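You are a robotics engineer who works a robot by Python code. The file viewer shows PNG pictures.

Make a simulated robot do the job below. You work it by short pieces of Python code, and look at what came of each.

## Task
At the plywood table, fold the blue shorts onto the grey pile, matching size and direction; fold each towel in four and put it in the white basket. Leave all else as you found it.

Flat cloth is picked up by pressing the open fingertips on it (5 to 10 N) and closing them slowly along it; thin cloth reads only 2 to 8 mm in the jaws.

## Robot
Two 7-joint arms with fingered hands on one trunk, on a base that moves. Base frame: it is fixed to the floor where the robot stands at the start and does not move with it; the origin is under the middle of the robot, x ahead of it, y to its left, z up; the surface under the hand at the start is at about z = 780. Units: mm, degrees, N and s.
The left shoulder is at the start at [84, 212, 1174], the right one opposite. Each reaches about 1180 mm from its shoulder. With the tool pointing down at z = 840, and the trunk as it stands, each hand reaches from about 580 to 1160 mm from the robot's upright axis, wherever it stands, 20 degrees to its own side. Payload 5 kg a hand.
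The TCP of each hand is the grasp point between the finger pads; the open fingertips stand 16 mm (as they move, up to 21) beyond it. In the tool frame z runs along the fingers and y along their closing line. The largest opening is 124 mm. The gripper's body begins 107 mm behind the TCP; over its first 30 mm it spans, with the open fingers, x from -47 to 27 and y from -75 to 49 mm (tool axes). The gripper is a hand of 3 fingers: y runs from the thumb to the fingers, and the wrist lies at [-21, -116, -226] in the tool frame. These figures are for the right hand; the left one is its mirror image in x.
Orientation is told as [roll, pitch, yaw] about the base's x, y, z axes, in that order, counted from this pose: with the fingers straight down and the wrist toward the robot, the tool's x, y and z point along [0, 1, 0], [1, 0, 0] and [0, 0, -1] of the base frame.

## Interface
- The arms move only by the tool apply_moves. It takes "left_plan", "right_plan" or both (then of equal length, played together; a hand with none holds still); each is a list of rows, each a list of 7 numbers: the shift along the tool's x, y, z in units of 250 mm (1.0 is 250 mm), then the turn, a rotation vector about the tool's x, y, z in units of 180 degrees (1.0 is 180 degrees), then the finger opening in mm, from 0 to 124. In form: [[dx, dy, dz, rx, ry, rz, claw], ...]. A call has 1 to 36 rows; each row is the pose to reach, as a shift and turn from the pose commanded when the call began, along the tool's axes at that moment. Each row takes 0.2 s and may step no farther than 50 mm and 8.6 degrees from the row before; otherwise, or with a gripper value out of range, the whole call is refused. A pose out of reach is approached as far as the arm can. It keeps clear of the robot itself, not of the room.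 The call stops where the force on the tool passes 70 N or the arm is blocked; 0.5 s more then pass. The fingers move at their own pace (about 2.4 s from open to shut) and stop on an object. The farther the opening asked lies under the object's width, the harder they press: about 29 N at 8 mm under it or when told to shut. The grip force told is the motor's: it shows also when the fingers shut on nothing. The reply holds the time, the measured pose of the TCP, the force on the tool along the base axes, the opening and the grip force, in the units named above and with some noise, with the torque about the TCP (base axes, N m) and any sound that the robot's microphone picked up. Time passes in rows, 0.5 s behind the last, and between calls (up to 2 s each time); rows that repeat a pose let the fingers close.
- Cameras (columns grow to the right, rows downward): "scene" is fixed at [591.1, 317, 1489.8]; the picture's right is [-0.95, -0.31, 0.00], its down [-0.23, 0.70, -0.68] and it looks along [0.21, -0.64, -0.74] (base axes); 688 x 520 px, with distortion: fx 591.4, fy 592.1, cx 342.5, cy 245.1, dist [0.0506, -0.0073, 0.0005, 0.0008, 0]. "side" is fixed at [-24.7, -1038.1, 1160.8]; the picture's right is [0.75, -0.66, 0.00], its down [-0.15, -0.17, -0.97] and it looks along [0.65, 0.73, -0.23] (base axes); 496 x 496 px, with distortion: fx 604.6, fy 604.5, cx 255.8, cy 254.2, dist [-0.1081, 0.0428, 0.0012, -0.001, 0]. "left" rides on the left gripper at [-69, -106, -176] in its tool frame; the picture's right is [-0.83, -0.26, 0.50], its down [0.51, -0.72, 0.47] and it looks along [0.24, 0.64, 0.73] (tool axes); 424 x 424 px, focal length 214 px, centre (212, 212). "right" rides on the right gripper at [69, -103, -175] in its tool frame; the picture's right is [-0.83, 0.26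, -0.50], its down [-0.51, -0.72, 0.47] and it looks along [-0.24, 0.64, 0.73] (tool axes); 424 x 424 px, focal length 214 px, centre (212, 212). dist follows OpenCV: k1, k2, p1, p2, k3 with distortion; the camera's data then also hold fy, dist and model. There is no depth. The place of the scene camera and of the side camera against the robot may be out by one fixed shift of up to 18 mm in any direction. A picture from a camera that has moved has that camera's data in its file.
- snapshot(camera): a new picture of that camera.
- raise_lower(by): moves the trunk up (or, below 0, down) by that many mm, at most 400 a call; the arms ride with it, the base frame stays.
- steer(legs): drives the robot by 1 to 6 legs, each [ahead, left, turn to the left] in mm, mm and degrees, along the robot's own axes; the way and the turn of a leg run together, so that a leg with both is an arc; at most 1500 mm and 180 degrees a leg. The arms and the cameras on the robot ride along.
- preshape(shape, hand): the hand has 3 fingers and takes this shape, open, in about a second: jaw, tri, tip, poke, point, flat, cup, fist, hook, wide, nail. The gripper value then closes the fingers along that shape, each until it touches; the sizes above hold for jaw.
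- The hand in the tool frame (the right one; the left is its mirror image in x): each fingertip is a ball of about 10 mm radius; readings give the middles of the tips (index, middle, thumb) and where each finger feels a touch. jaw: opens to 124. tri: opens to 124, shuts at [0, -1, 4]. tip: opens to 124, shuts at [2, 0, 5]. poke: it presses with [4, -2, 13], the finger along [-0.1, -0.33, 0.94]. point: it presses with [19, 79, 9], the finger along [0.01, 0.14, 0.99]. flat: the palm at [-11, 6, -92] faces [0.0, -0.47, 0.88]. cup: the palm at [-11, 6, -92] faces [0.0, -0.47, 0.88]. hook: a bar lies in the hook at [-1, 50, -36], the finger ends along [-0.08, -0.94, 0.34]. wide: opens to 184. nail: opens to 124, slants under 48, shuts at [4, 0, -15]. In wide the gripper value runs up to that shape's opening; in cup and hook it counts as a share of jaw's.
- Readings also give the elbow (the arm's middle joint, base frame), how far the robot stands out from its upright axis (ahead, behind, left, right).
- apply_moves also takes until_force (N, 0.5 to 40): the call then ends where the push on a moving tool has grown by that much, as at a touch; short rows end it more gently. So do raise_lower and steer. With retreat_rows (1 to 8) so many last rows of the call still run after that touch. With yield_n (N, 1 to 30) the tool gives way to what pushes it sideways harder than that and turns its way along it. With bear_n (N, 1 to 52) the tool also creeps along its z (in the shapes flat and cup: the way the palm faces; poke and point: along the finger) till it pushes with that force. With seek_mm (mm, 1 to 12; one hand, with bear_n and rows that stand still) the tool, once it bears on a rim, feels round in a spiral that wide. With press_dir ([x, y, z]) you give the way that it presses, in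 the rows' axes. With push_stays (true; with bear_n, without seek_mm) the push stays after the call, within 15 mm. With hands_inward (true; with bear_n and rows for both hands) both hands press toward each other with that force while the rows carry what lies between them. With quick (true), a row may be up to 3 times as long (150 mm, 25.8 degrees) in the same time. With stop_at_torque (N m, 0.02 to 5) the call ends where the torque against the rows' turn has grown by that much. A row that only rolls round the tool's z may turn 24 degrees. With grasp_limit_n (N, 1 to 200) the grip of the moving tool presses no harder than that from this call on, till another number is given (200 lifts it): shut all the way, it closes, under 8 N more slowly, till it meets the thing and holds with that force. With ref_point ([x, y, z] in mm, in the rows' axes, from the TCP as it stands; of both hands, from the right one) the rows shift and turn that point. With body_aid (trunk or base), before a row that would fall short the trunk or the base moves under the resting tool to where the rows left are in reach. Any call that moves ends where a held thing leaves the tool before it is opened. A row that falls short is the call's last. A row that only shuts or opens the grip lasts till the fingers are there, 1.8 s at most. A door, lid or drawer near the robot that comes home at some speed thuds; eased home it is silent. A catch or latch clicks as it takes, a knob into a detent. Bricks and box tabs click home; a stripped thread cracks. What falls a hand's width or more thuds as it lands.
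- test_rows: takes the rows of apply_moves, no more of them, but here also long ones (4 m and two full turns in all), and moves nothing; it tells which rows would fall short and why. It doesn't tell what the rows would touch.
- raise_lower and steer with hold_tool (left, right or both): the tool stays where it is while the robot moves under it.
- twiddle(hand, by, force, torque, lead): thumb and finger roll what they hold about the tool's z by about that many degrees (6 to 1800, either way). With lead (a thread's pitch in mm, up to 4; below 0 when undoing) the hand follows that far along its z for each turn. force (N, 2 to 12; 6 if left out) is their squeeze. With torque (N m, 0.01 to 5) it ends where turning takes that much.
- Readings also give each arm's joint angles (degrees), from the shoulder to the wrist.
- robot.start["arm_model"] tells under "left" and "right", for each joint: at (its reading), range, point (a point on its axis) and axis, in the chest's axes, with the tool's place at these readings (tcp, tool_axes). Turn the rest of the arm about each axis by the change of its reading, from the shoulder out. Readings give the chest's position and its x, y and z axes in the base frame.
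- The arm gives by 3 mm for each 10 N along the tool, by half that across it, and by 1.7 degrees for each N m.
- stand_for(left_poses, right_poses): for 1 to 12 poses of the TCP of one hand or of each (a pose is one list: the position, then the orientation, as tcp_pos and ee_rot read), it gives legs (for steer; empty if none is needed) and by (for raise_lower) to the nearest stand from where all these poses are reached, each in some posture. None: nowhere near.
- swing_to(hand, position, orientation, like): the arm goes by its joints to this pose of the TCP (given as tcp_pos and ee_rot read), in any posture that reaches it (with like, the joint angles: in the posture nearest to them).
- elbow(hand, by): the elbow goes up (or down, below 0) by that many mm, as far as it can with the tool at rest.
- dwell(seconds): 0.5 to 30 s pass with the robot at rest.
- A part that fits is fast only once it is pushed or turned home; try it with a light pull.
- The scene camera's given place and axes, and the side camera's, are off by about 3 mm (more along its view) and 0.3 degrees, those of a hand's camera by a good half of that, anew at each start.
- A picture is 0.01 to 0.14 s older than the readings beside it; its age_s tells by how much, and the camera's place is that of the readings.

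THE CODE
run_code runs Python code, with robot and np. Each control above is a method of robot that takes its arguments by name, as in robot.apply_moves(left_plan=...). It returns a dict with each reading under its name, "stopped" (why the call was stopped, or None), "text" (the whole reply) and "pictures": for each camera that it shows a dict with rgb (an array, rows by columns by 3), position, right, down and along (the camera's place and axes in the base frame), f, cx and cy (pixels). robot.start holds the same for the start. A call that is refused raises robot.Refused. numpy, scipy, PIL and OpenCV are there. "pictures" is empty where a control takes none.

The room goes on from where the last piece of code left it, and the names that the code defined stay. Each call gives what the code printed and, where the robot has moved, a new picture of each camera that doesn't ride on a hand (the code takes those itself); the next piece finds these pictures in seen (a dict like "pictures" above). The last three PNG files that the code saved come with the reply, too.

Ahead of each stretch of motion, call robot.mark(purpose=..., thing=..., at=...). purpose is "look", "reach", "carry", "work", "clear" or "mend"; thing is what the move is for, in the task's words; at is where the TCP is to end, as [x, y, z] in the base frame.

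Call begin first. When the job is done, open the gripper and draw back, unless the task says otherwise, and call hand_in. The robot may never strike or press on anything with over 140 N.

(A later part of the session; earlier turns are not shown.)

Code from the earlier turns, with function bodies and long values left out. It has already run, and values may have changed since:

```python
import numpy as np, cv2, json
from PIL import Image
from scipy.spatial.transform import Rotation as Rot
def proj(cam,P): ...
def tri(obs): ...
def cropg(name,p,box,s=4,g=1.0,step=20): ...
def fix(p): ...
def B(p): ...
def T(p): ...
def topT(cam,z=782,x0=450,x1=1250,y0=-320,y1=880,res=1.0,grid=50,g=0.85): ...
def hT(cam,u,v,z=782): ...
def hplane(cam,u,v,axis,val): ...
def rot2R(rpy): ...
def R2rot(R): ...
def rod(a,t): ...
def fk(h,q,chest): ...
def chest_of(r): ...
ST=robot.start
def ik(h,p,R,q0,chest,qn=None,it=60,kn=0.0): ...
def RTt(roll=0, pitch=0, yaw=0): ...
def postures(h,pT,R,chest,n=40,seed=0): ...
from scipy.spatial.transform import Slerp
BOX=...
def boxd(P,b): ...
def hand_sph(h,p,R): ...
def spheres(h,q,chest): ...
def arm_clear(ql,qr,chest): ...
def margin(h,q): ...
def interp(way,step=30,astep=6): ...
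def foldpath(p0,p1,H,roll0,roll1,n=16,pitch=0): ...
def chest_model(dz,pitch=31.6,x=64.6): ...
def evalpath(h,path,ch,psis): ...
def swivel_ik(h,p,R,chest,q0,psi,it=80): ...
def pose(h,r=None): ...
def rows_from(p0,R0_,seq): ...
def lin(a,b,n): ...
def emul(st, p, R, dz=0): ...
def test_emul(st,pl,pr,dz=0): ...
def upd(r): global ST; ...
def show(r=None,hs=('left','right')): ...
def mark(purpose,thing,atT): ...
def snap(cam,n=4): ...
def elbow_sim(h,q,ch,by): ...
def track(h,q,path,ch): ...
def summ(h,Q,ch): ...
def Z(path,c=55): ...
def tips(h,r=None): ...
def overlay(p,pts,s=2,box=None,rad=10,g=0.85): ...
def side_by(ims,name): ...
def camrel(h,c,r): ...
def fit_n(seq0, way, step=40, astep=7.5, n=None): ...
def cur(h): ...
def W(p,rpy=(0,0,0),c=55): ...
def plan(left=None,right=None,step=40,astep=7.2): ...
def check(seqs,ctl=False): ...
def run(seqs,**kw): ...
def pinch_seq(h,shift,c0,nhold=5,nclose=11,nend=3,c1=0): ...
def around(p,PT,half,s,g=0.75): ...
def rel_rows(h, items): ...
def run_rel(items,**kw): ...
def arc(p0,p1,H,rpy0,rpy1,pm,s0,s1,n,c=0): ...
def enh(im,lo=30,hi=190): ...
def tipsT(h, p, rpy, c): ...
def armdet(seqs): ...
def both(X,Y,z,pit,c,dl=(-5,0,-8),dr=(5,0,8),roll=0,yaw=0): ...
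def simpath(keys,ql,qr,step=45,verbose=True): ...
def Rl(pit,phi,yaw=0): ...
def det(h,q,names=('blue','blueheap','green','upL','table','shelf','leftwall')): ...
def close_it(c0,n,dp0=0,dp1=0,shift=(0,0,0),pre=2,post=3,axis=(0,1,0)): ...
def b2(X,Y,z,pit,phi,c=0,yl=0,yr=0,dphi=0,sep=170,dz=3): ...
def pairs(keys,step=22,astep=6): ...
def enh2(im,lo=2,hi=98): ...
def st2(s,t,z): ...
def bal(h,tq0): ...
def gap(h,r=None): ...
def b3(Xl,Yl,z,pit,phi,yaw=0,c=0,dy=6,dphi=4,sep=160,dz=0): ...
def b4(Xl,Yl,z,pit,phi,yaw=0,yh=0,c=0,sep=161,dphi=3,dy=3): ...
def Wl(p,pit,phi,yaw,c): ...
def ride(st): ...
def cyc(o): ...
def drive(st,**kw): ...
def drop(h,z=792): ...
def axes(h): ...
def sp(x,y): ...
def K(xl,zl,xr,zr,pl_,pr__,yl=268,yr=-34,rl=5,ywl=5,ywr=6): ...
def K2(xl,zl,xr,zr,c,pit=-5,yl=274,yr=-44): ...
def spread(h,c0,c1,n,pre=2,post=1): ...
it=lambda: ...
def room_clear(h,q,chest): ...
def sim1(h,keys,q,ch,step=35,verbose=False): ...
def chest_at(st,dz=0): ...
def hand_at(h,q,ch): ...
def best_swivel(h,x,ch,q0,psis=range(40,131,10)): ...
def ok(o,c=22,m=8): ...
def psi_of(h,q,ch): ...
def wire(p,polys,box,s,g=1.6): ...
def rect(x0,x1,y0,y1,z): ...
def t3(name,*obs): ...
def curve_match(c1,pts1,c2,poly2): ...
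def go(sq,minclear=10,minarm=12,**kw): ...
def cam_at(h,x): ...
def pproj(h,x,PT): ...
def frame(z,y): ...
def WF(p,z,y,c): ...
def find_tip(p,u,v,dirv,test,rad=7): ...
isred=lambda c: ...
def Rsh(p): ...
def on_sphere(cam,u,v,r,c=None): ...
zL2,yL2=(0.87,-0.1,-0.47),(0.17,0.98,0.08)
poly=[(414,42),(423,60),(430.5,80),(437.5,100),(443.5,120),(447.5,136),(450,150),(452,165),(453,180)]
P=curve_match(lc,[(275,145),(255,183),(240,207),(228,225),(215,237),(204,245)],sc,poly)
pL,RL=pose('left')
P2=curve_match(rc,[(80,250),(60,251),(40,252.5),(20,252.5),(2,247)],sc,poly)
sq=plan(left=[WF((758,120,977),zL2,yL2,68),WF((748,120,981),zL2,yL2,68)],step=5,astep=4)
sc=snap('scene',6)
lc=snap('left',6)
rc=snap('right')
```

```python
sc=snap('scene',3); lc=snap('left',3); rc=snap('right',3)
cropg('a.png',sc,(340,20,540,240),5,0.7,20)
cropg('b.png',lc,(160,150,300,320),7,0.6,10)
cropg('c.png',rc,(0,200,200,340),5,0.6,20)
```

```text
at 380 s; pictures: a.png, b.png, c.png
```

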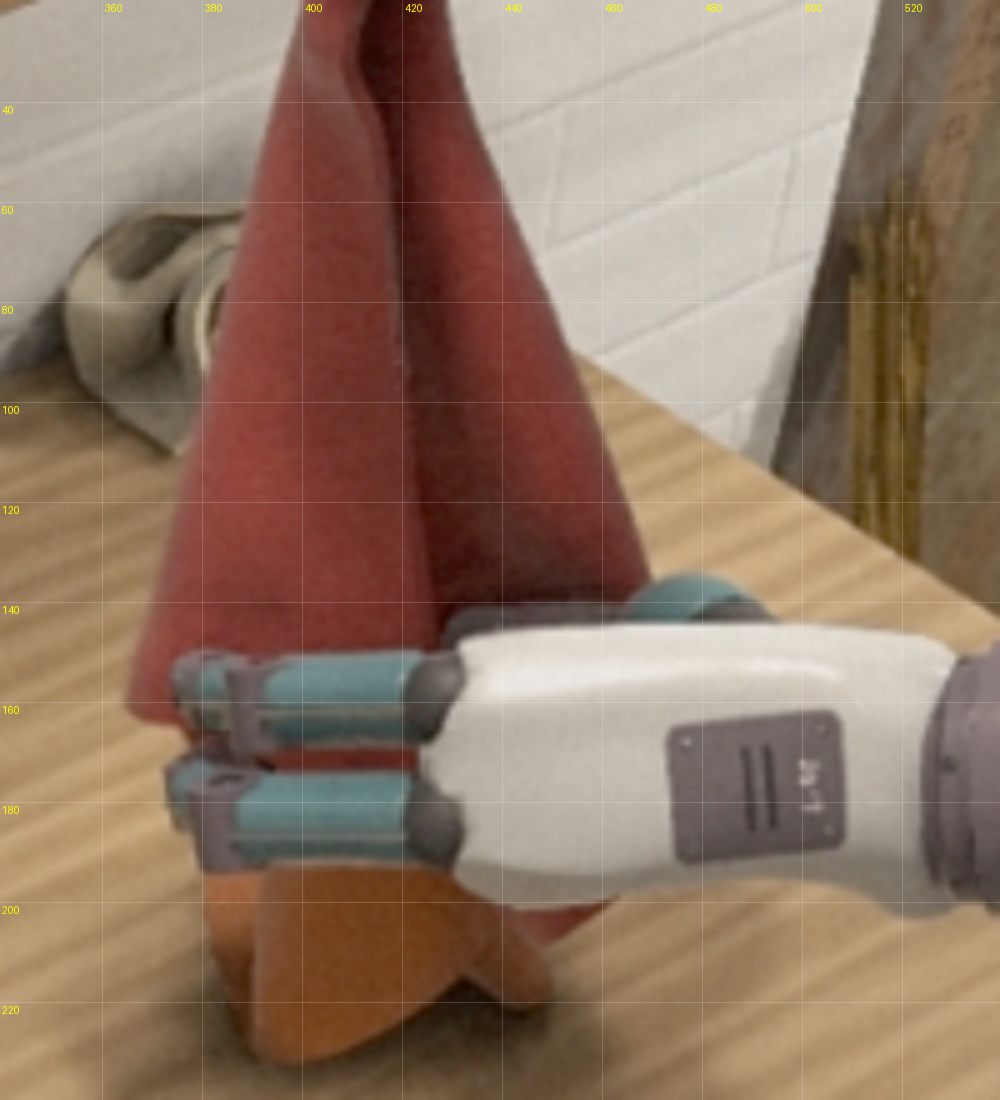

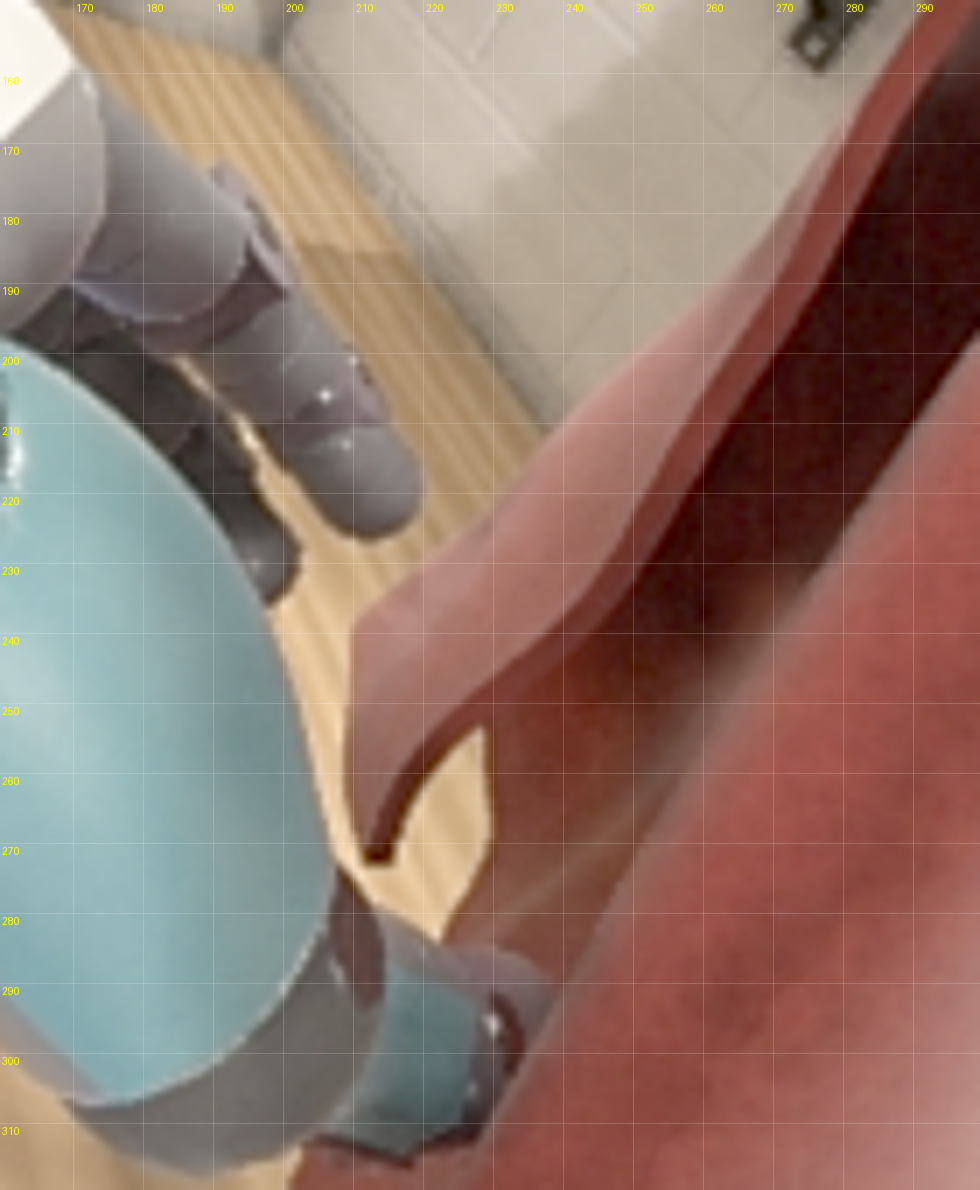

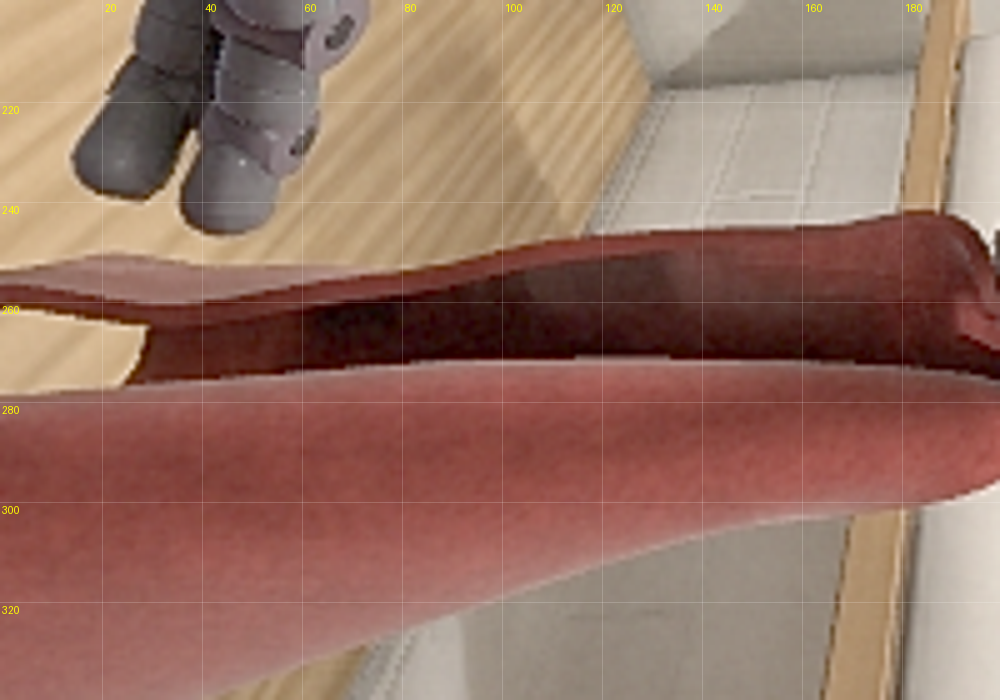

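```python
poly=[(414,42),(417,60),(419,80),(421,100),(424,120),(426.5,138),(428,150),(428,165),(427,180)]
P=curve_match(lc,[(283,170),(262,208),(246,234),(228,248),(218,259),(213.5,272)],sc,poly)
pL,RL=pose('left')
for p in P: print(((B(p)-pL)@RL).round(), round(np.linalg.norm(B(p)-pose('right')[0])))
print('right cam check',proj(rc,B(np.array(P))).round())
for (u,v),rr in [((213.5,272),237),((209,255),238),((210,239),240)]:
    p=on_sphere(lc,u,v,rr); print((u,v),p.round(),((B(p)-pL)@RL).round(),proj(sc,B(p)).round())
print(hplane(sc,366,162,2,952),hplane(sc,410,169,2,958))
```

```text
(283, 170) [ 755.  121. 1081.] 0.3
(262, 208) [ 753.  113. 1047.] 0.2
(246, 234) [ 751.  108. 1022.] 0.2
(228, 248) [ 743.  109. 1002.] 0.0
(218, 259) [740. 108. 988.] 0.3
(213.5, 272) [742. 104. 973.] 0.2
[-92.  10. -41.] 114
[-63.  -0. -26.] 147
[-40.  -8. -16.] 173
[-19. -11. -13.] 193
[ -5. -13.  -9.] 208
[  7. -18.   0.] 223
right cam check [[100. 251.]
 [ 61. 258.]
 [ 30. 262.]
 [  5. 257.]
 [-13. 257.]
 [-32. 263.]]
(213.5, 272) [757. 113. 957.] [15. -8. 19.] [415. 166.]
(209, 255) [763. 135. 957.] [15. 15. 23.] [400. 170.]
(210, 239) [776. 157. 958.] [12. 39. 31.] [382. 171.]
[811.5 158.1 952. ] [756.3 122.9 958. ]
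at 380 s; pictures: none, as the robot has not moved
```

```python
sq=plan(left=[WF((768,128,982),zL2,yL2,68),WF((775,145,982),zL2,yL2,62)],step=7,astep=4)
mark('reach','red towel',(775,145,982))
r=go(sq)
```

```text
left 8 err 0 margin 25 ('table', 120) at 4 end q [ 69.  11. -45. 113. -21. -87. 117.] el [247. 267. 813.]
arms 52
t 381.8 stopped None base [-79.5, -127.8, -9.6] chest [-13.2, -142.0, 1185.1]
  left T [775.2 144.7 982.8] rpy [-61.6  -5.1  80.7] F [1.  1.2 1.9] w 62.2 g 0.1 el [249. 269. 815.] q [ 69.  11. -45. 114. -21. -88. 117.] ('table', 121)
  extra {"left joints allow a turn about the tool's z of": [360.0, -70.0]}
at 382 s; pictures: scene, side
```

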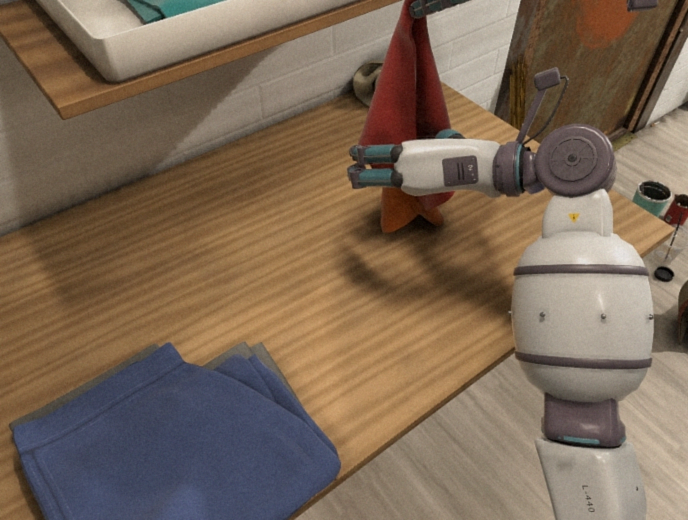

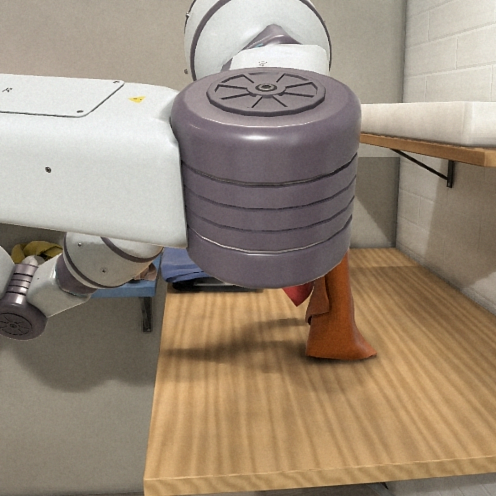

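```python
sc=snap('scene',3); lc=snap('left',3); rc=snap('right',3)
cropg('a.png',sc,(320,20,520,240),5,0.7,20)
cropg('b.png',lc,(160,150,300,320),7,0.6,10)
cropg('c.png',rc,(0,200,200,340),5,0.6,20)
print(T(tips('left')).round(),proj(lc,tips('left')).round(),proj(sc,tips('left')).round())
```

```text
[[791. 182. 992.]
 [779. 187. 970.]
 [772. 103. 977.]] [[214. 220.]
 [196. 231.]
 [229. 295.]] [[363. 154.]
 [365. 172.]
 [415. 147.]]
at 382 s; pictures: a.png, b.png, c.png
```

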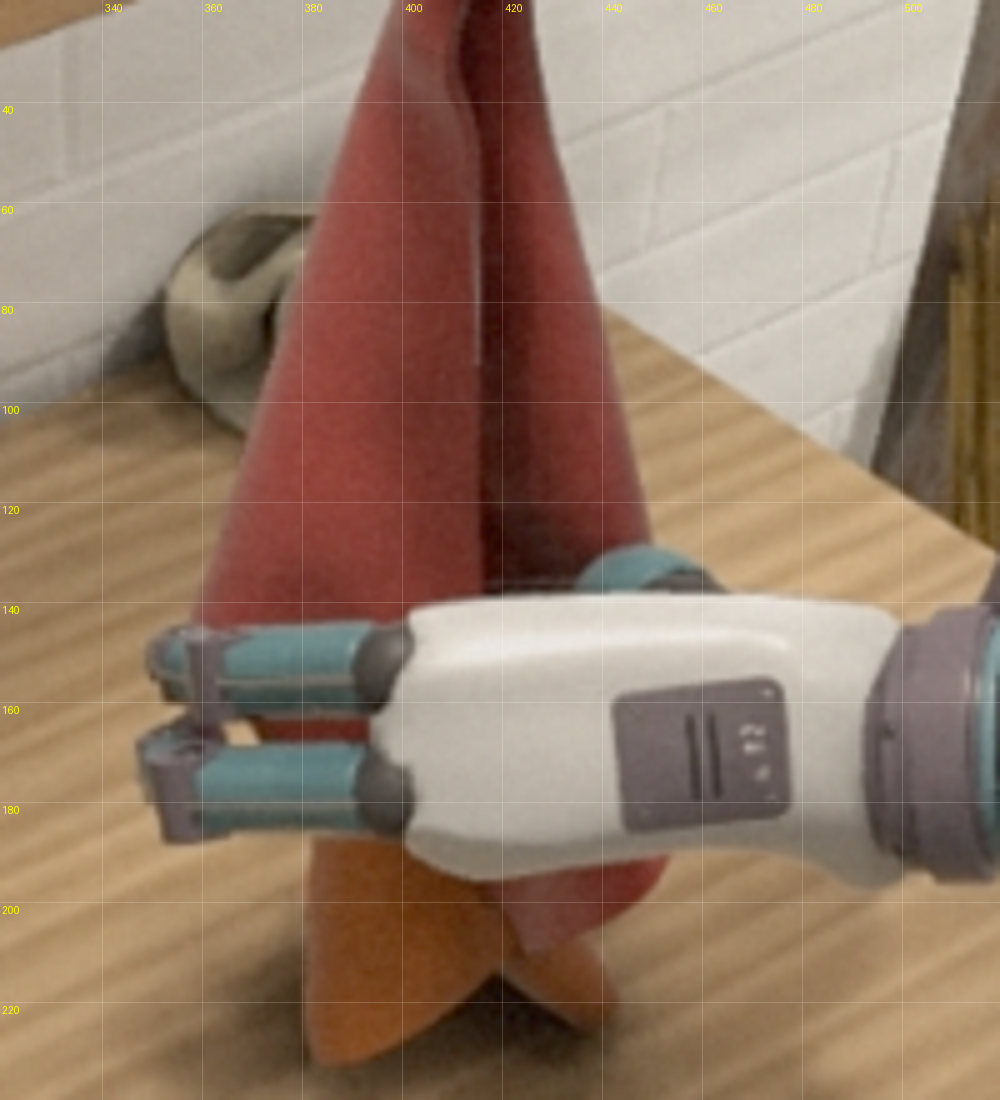

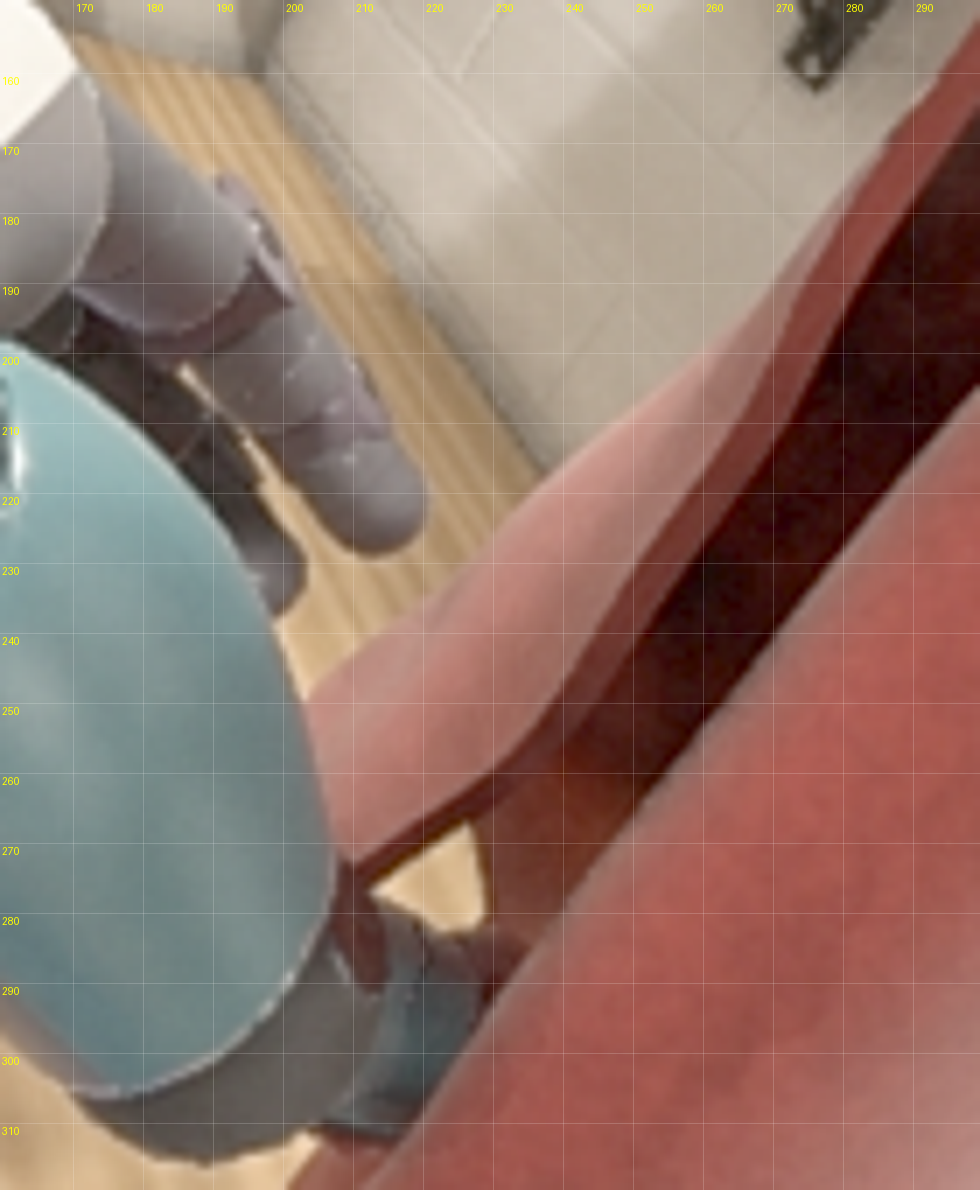

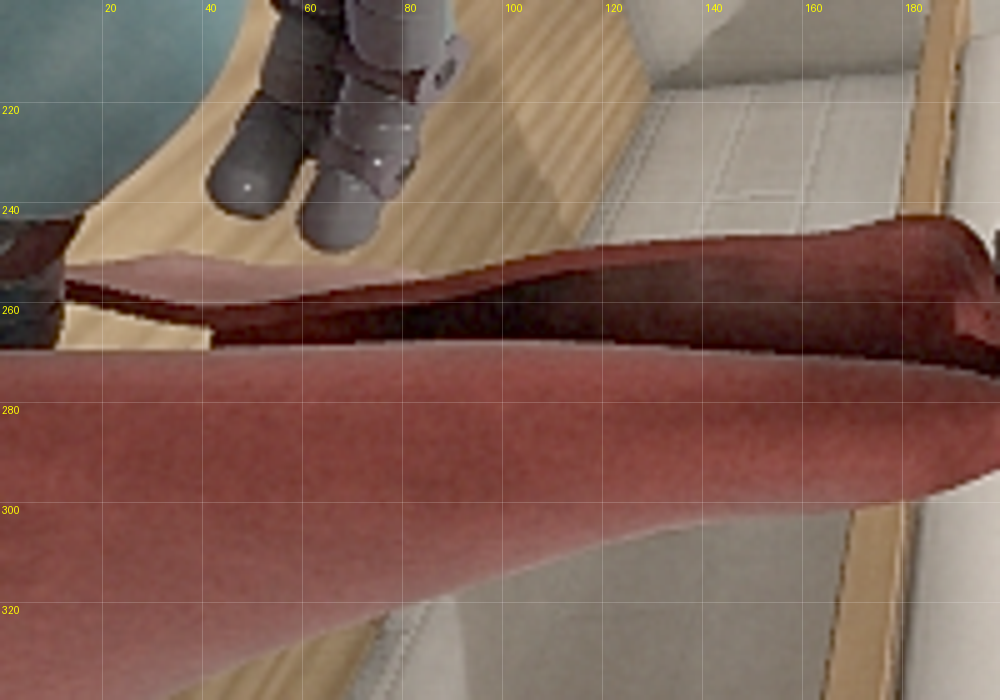

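```python
a=cur('left'); b=WF((769,136,982),zL2,yL2,0)
s=lin(a,b,8)+[b]*4
mark('reach','red towel',(769,136,982))
r=run({'left':s})
print(gap('left'))
sc=snap('scene',3); lc=snap('left',3); rc=snap('right',3)
cropg('a.png',sc,(320,20,520,240),5,0.7,20)
cropg('b.png',lc,(160,150,300,320),7,0.6,10)
cropg('c.png',rc,(0,200,200,340),5,0.6,20)
print(T(tips('left')).round(),proj(lc,tips('left')).round(),proj(sc,tips('left')).round())
```

```text
t 385.1 stopped None base [-79.5, -127.8, -9.7] chest [-13.3, -141.9, 1185.1]
  left T [768.9 136.3 982.3] rpy [-61.6  -5.1  80.7] F [0.8 1.4 2. ] w 0.0 g 29.4 el [247. 265. 812.] q [ 69.  11. -46. 114. -22. -89. 117.] ('table', 122)
  extra {'left_mean force': [1.63, 0.73, 1.53], 'right_mean force': [0.09, -0.11, -0.59], "left joints allow a turn about the tool's z of": [360.0, -70.0]}
[13.6 14.8]
[[778. 137. 989.]
 [767. 142. 967.]
 [770. 126. 978.]] [[224. 247.]
 [203. 258.]
 [218. 264.]] [[394. 148.]
 [395. 166.]
 [403. 154.]]
at 386 s; pictures: scene, side, a.png, b.png, c.png
```

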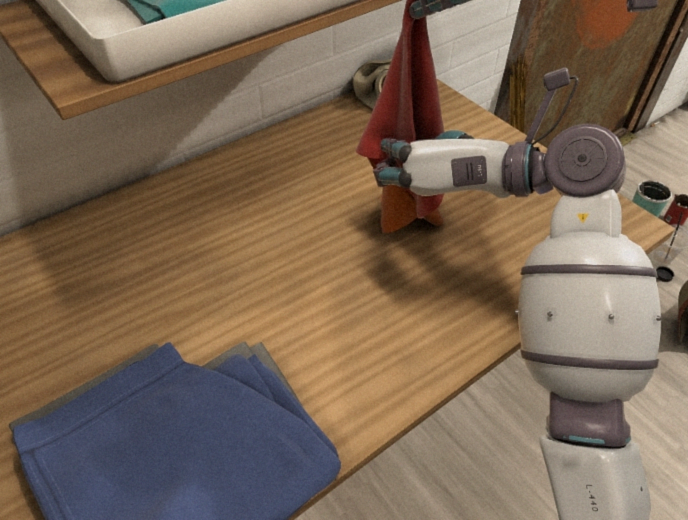

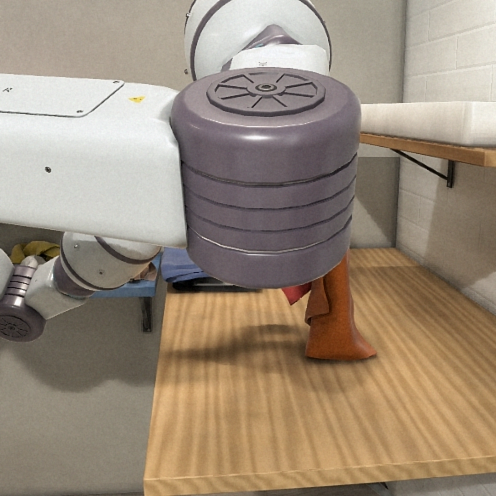

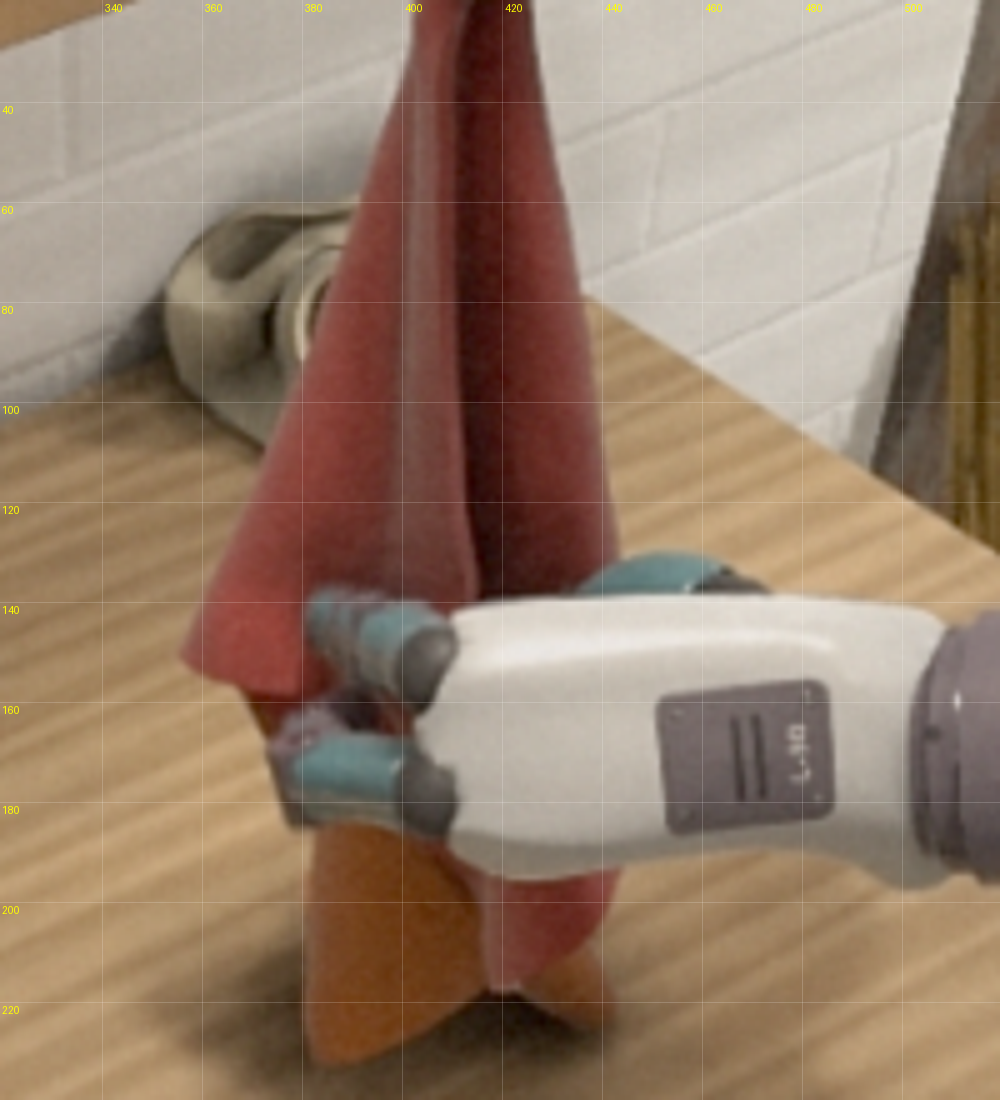

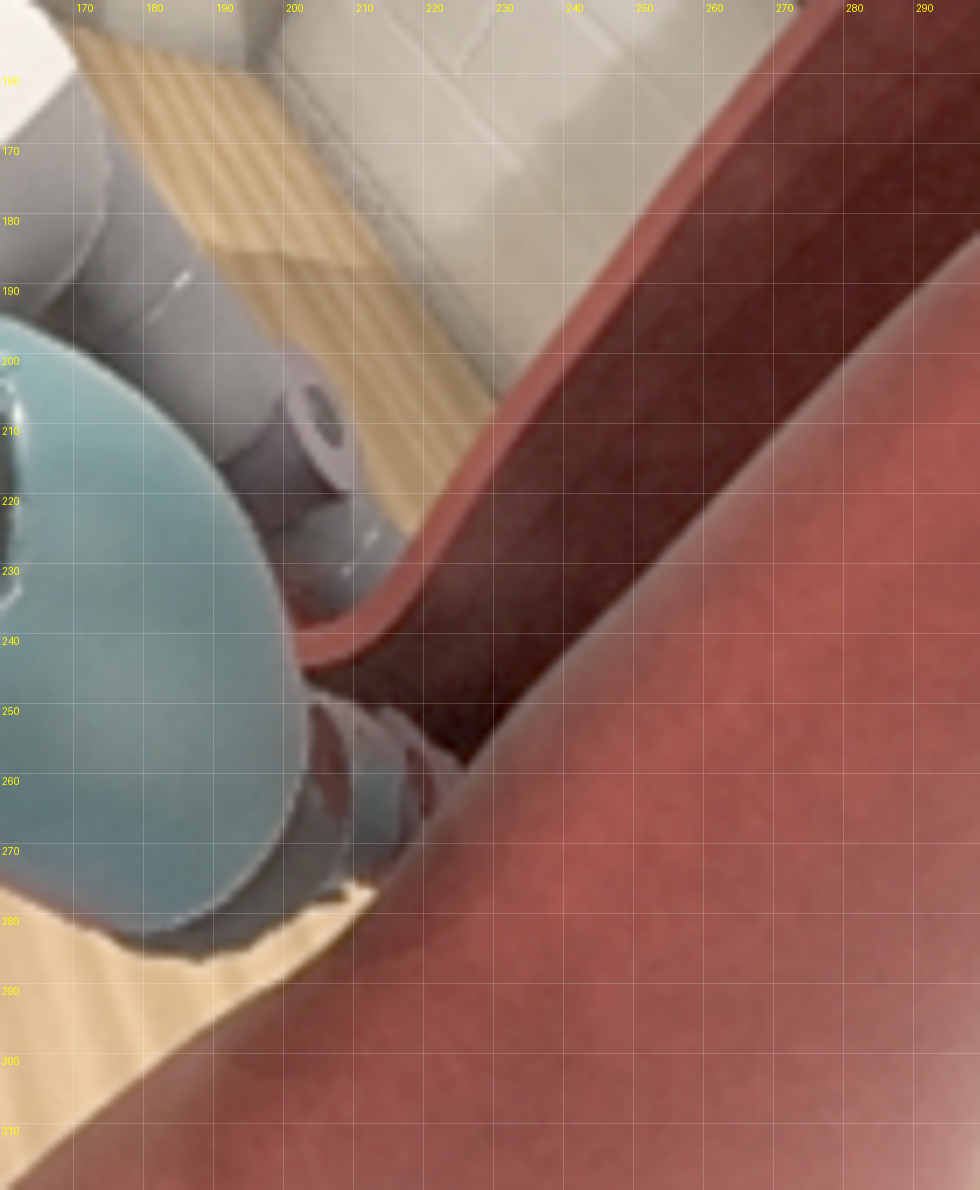

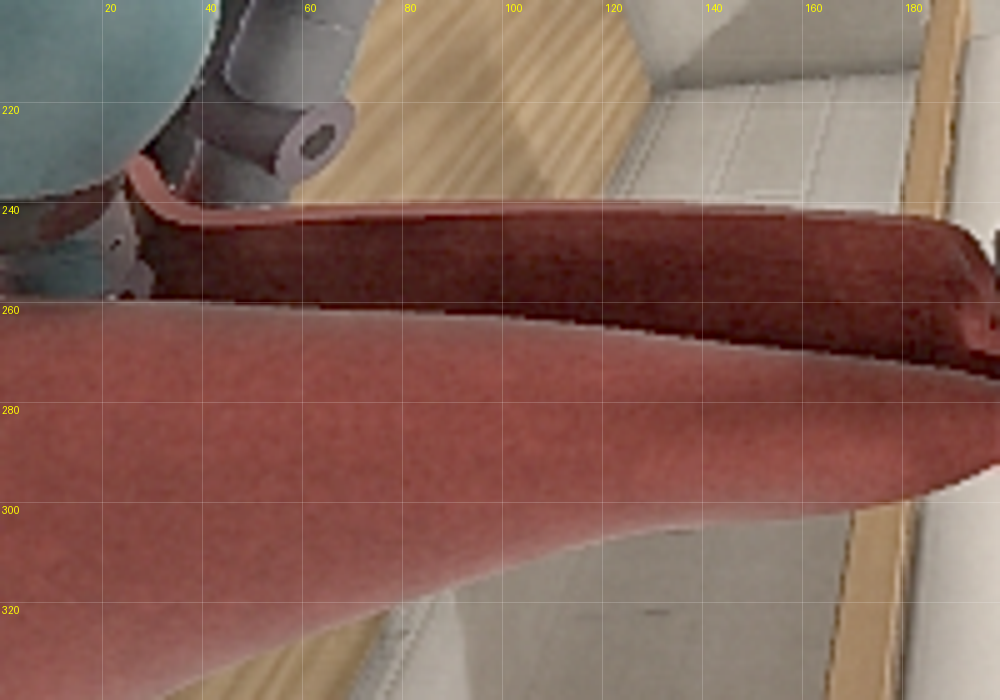

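```python
ch=chest_of(ST); ql=np.array(ST['left_joint angles']); qr=np.array(ST['right_joint angles'])
def mixR(a,b,f): return Slerp([0,1],Rot.from_matrix([a,b]))(f).as_matrix()
L0=cur('left'); R0_=cur('right')
RLh=Rl(-35,6,0); RRh=Rl(-38,22,0)
keys=[]
for f in (0.25,0.5,0.75,1.0):
    pr=np.array([768,115,1195])*(1-f)+np.array([795,-25,1195])*f
    th=np.radians(6+84*f); pl=pr+np.array([0,np.sin(th),-np.cos(th)])*(206 if f<1 else 207)
    keys.append(((B(pl),mixR(L0[1],RLh,f),0),(B(pr),mixR(R0_[1],RRh,f),0)))
def both(X,Yr,z,pit,d=207,phl=6,phr=22): return (Wl((X,Yr+d,z),pit,phl,0,0),Wl((X,Yr,z),pit,phr,0,0))
more=[both(775,110,1040,-30),both(910,110,910,-25),both(790,110,810,-38)]
QL,QR=simpath([(L0,R0_)]+keys+more,ql,qr,step=25)
print(QL[-1].round())
```

```text
L 0 margin 26 ('upL', -5) at 12 end q [ 73.  38. -53.  97.   4. -32.  47.] el [135. 439. 894.]
 R 0 margin 14 ('table', 12) at 30 end q [ 65.  34. -55. 111. -25. -69.  91.] el [ 499. -427.  841.]
 arms 60 keys [0, 2, 4, 6, 9, 17, 24, 30]
    [769. 136. 982.] [247. 265. 812.] ('table', 121) [ 620. -484. 1132.] ('bfront', 164) [111.  50. -61. 119.  51. -49. -12.]
    [ 775.  174. 1011.] [241. 344. 862.] ('blue', 75) [ 608. -501. 1096.] ('bfront', 154) [104.  52. -53. 123.  36. -54.  14.]
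    [ 782.  198. 1057.] [244. 405. 930.] ('blueheap', 66) [ 599. -506. 1065.] ('bfront', 137) [ 97.  52. -47. 127.  26. -64.  36.]
    [ 788.  202. 1121.] [ 260.  442. 1013.] ('upL', 60) [ 594. -501. 1041.] ('bfront', 120) [ 93.  50. -41. 129.  20. -76.  55.]
    [ 795.  182. 1195.] [ 289.  448. 1102.] ('upL', 5) [ 594. -488. 1023.] ('bfront', 104) [ 90.  48. -36. 130.  18. -89.  71.]
    [ 775.  317. 1040.] [ 181.  497. 1042.] ('upL', 7) [ 589. -382.  943.] ('shelf', 93) [ 84.  34. -48. 122.   4. -91.  78.]
    [910. 317. 910.] [ 283.  423. 1011.] ('upL', 73) [ 574. -394.  921.] ('shelf', 84) [ 80.  34. -49. 101.   6. -69.  78.]
    [790. 317. 810.] [135. 439. 894.] ('blueheap', 17) [ 499. -427.  841.] ('table', 12) [ 65.  34. -55. 111. -25. -69.  91.]
[ 73.  38. -53.  97.   4. -32.  47.]
at 386 s; pictures: none, as the robot has not moved
```

```python
print(BOX)
keys=[]
for f in (0.25,0.5,0.75,1.0):
    pr=np.array([768,115,1195])*(1-f)+np.array([795,-85,1190])*f
    th=np.radians(6+84*f); pl=pr+np.array([0,np.sin(th),-np.cos(th)])*(206 if f<1 else 207)
    keys.append(((B(pl),mixR(L0[1],RLh,f),0),(B(pr),mixR(R0_[1],RRh,f),0)))
more=[both(775,50,1040,-30),both(910,50,910,-25),both(790,50,810,-35,phr=18)]
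QL,QR=simpath([(L0,R0_)]+keys+more,ql,qr,step=25)
print(QL[-1].round())
```

```text
{'shelf': ([908, -150, 1114], [1180, 506, 1133]), 'table': ([520, -282, 740], [1180, 805, 780]), 'backwall': ([1180, -2000, 0], [1500, 2000, 2500]), 'leftwall': ([-2000, 800, 0], [2000, 1200, 2500]), 'upL': ([-700, 520, 1114], [362, 800, 1192]), 'blue': ([-700, 465, 740], [497, 800, 785]), 'blueheap': ([-700, 500, 740], [490, 800, 835]), 'green': ([280, 670, 740], [495, 800, 852]), 'pile': ([512, 400, 780], [812, 712, 840]), 'bfloor': ([915, -145, 1120], [1175, 450, 1137]), 'bfront': ([912, -145, 1131], [928, 450, 1192]), 'bback': ([1160, -145, 1131], [1180, 450, 1192]), 'bleft': ([912, 430, 1131], [1180, 450, 1192]), 'bright': ([912, -147, 1131], [1180, -126, 1192])}
 L 0 margin 26 ('upL', 18) at 13 end q [ 76.  36. -59. 100.   3. -40.  50.] el [160. 431. 898.]
 R 0 margin 11 ('table', 30) at 30 end q [ 64.  40. -54. 116. -20. -73.  89.] el [ 500. -473.  862.]
 arms 52 keys [0, 2, 4, 6, 9, 17, 24, 30]
    [769. 136. 982.] [247. 265. 812.] ('table', 121) [ 620. -484. 1132.] ('bfront', 164) [111.  50. -61. 119.  51. -49. -12.]
    [ 775.  159. 1010.] [247. 335. 859.] ('blue', 81) [ 601. -517. 1098.] ('bfront', 154) [103.  54. -53. 124.  37. -53.  14.]
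    [ 782.  168. 1055.] [258. 389. 924.] ('blueheap', 74) [ 583. -541. 1072.] ('bfront', 136) [ 96.  56. -45. 129.  28. -61.  37.]
    [ 788.  157. 1117.] [ 284.  419. 1005.] ('upL', 80) [ 569. -556. 1055.] ('bfront', 118) [ 90.  57. -39. 132.  23. -72.  56.]
    [ 795.  122. 1190.] [ 322.  419. 1096.] ('upL', 35) [ 559. -566. 1045.] ('bfront', 101) [ 87.  58. -33. 133.  23. -83.  74.]
    [ 775.  257. 1040.] [ 210.  480. 1032.] ('upL', 23) [ 579. -450.  956.] ('shelf', 93) [ 82.  42. -46. 127.   8. -89.  79.]
    [910. 257. 910.] [ 298.  406. 1001.] ('shelf', 76) [ 563. -453.  932.] ('shelf', 84) [ 78.  41. -47. 105.   9. -67.  79.]
    [790. 257. 810.] [160. 431. 898.] ('blueheap', 25) [ 500. -473.  862.] ('table', 30) [ 64.  40. -54. 116. -20. -73.  89.]
[ 76.  36. -59. 100.   3. -40.  50.]
at 386 s; pictures: none, as the robot has not moved
```

```python
RLh=Rl(-35,12,0); RRh=Rl(-38,22,0)
keys=[]
for f in (0.25,0.5,0.75,1.0):
    pr=np.array([768,115,1195])*(1-f)+np.array([800,-85,1180])*f
    th=np.radians(6+84*f); pl=pr+np.array([0,np.sin(th),-np.cos(th)])*207
    keys.append(((B(pl),mixR(L0[1],RLh,f),0),(B(pr),mixR(R0_[1],RRh,f),0)))
sq=pairs(keys[:3],step=20,astep=6)
mark('work','red towel',T(keys[2][0][0]))
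r=go(sq)
print(gap('left'),gap('right'))
check(pairs(keys[3:],step=20,astep=6))
```

```text
left 12 err 0 margin 27 ('blueheap', 79) at 6 end q [ 97.  25. -56. 113.  10. -79.  65.] el [ 295.  410. 1005.]
right 12 err 0 margin 13 ('bfront', 112) at 11 end q [ 89.  57. -38. 131.  23. -71.  56.] el [ 566. -557. 1049.]
arms 62
t 388.4 stopped None base [-79.6, -127.9, -9.7] chest [-13.8, -142.2, 1185.4]
  left T [ 791.8  157.6 1109. ] rpy [-11.3 -37.4  25.3] F [ 1.2  0.5 -0.1] w 0.0 g 29.2 el [ 296.  410. 1005.] q [ 97.  25. -56. 113.  10. -79.  65.] ('upL', 87)
  right T [ 791.4  -35.3 1183.8] rpy [ -0.3 -45.3  28.3] F [ 0.2  0.6 -0.7] w 0.0 g 28.9 el [ 566. -557. 1049.] q [ 89.  57. -39. 132.  22. -71.  56.] ('bfront', 112)
  extra {"left joints allow a turn about the tool's z of": [240.0, -80.0], "right joints allow a turn about the tool's z of": [50.0, -240.0]}
[13.9 14.1] [12.7 13. ]
left 4 err 0 margin 32 ('upL', 48) at 3 end q [109.  23. -59. 109.  23. -79.  46.] el [ 334.  406. 1094.]
right 4 err 0 margin 11 ('bfront', 92) at 3 end q [ 85.  58. -32. 133.  22. -82.  73.] el [ 556. -567. 1038.]
arms 49
at 388 s; pictures: scene, side
```

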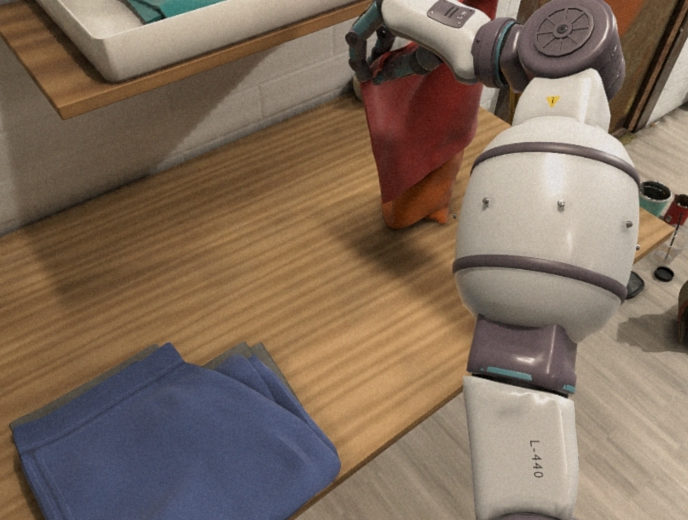

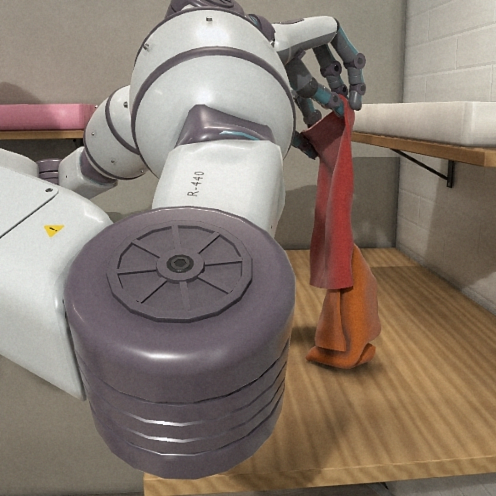

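```python
k=(Wl((803,112,1205),-38,12,0,0),Wl((803,-95,1205),-42,22,0,0))
sq=pairs([k],step=20,astep=6)
mark('work','red towel',(803,112,1205))
r=go(sq)
print(gap('left'),gap('right'))
sc=snap('scene',2); lc=snap('left',2); rc=snap('right',2)
im=Image.new('RGB',(1696,848)); im.paste(cropg(None,lc,(0,0,424,424),2,0.7,40),(0,0)); im.paste(cropg(None,rc,(0,0,424,424),2,0.7,40),(848,0)); im.save('c.png')
```

```text
left 6 err 0 margin 31 ('upL', 53) at 4 end q [110.  22. -59. 109.  21. -79.  47.] el [ 341.  400. 1102.]
right 6 err 0 margin 11 ('bfront', 107) at 4 end q [ 85.  59. -31. 133.  21. -80.  73.] el [ 552. -576. 1046.]
arms 49
t 390.2 stopped None base [-79.6, -127.9, -9.6] chest [-13.9, -141.9, 1185.0]
  left T [ 803.   112.3 1205.3] rpy [ 11.9 -37.8  -0.1] F [ 1.1 -2.5 -1. ] w 0.0 g 29.6 el [ 342.  399. 1099.] q [110.  22. -58. 109.  21. -79.  46.] ('upL', 54)
  right T [ 802.9  -94.6 1205.1] rpy [ 22.2 -41.7  -0.3] F [-0.2  3.4 -0.4] w 0.0 g 29.2 el [ 554. -575. 1045.] q [ 86.  59. -31. 133.  21. -81.  73.] ('bfront', 107)
  extra {"left joints allow a turn about the tool's z of": [220.0, -60.0], "right joints allow a turn about the tool's z of": [40.0, -250.0]}
[12.9 13.3] [12.7 13. ]
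at 391 s; pictures: scene, side, c.png
```

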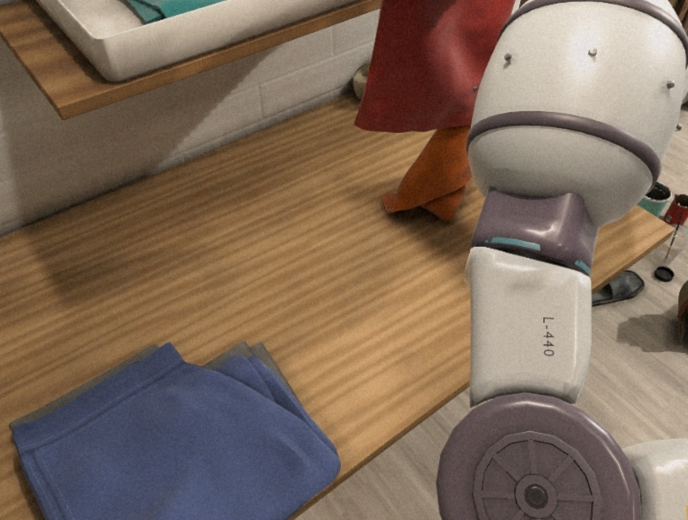

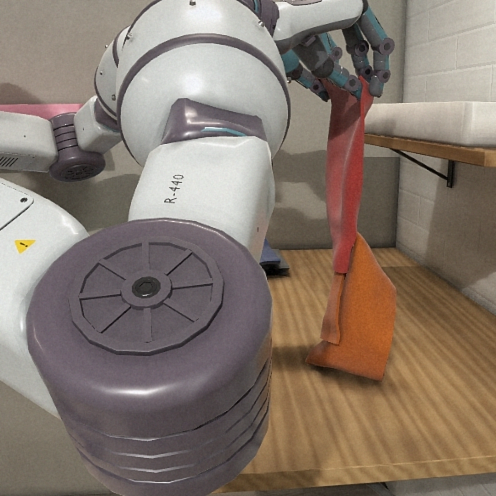

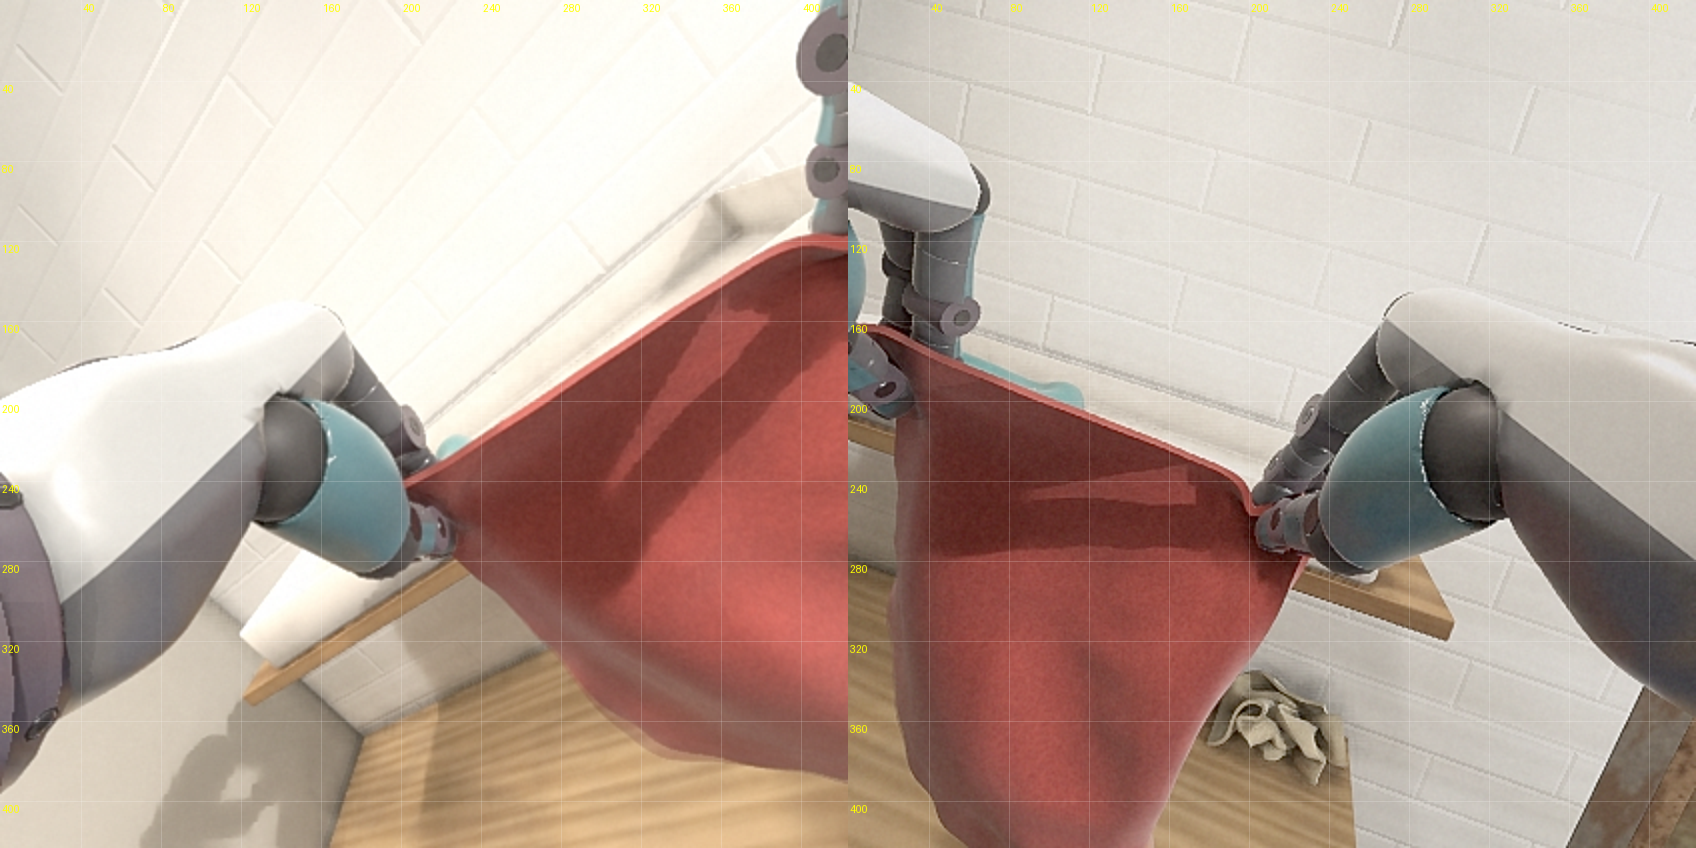

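```python
ch=chest_of(ST); ql=np.array(ST['left_joint angles']); qr=np.array(ST['right_joint angles'])
def both(X,Yr,z,pit,d=203,phl=12,phr=22,yl=0,dxl=0,dzl=0,cl=0,cr=0): return (Wl((X+dxl,Yr+d,z+dzl),pit,phl,yl,cl),Wl((X,Yr,z),pit,phr,0,cr))
keys=[(cur('left'),cur('right')),both(815,-135,1280,-48),both(800,-40,1160,-42,phl=15),both(790,85,1040,-34,phl=18),both(925,85,910,-28,phl=15),both(805,85,810,-35,phl=12,phr=18)]
QL,QR=simpath(keys,ql,qr,step=25); print(QL[-1].round())
print('red corners'); print(hplane(sc,355,125,0,803),hplane(sc,440,130,0,803))
sd=snap('side',3); cropg('a.png',sd,(290,60,420,400),3,0.7,20); cropg('b.png',sc,(330,0,530,240),4,0.7,20)
```

```text
L 0 margin 32 ('upL', 23) at 13 end q [ 80.  36. -63.  97.  -2. -42.  53.] el [175. 438. 917.]
 R 0 margin 11 ('table', 26) at 28 end q [ 66.  36. -54. 112. -20. -72.  88.] el [ 507. -436.  852.]
 arms 33 keys [0, 3, 9, 15, 22, 28]
    [ 803.  112. 1205.] [ 341.  399. 1099.] ('upL', 54) [ 553. -574. 1045.] ('bfront', 107) [ 86.  59. -31. 133.  21. -81.  73.]
    [ 815.   68. 1280.] [ 371.  369. 1122.] ('upL', 83) [ 543. -601. 1077.] ('bright', 158) [ 89.  63. -27. 131.  25. -76.  69.]
    [ 800.  163. 1160.] [ 300.  429. 1064.] ('upL', 36) [ 569. -527. 1009.] ('bfront', 89) [ 84.  52. -37. 132.  12. -83.  74.]
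    [ 790.  288. 1040.] [ 218.  476. 1034.] ('upL', 23) [ 580. -414.  940.] ('shelf', 82) [ 82.  37. -47. 123.   1. -86.  78.]
    [925. 288. 910.] [ 304.  402. 1007.] ('shelf', 76) [ 568. -417.  921.] ('shelf', 83) [ 79.  37. -48. 101.   4. -65.  79.]
    [805. 288. 810.] [175. 438. 917.] ('blueheap', 35) [ 507. -436.  852.] ('table', 26) [ 66.  36. -54. 112. -20. -72.  88.]
[ 80.  36. -63.  97.  -2. -42.  53.]
red corners
[ 803.   186.6 1034.1] [803.   19.8 951.3]
at 392 s; pictures: a.png, b.png
```

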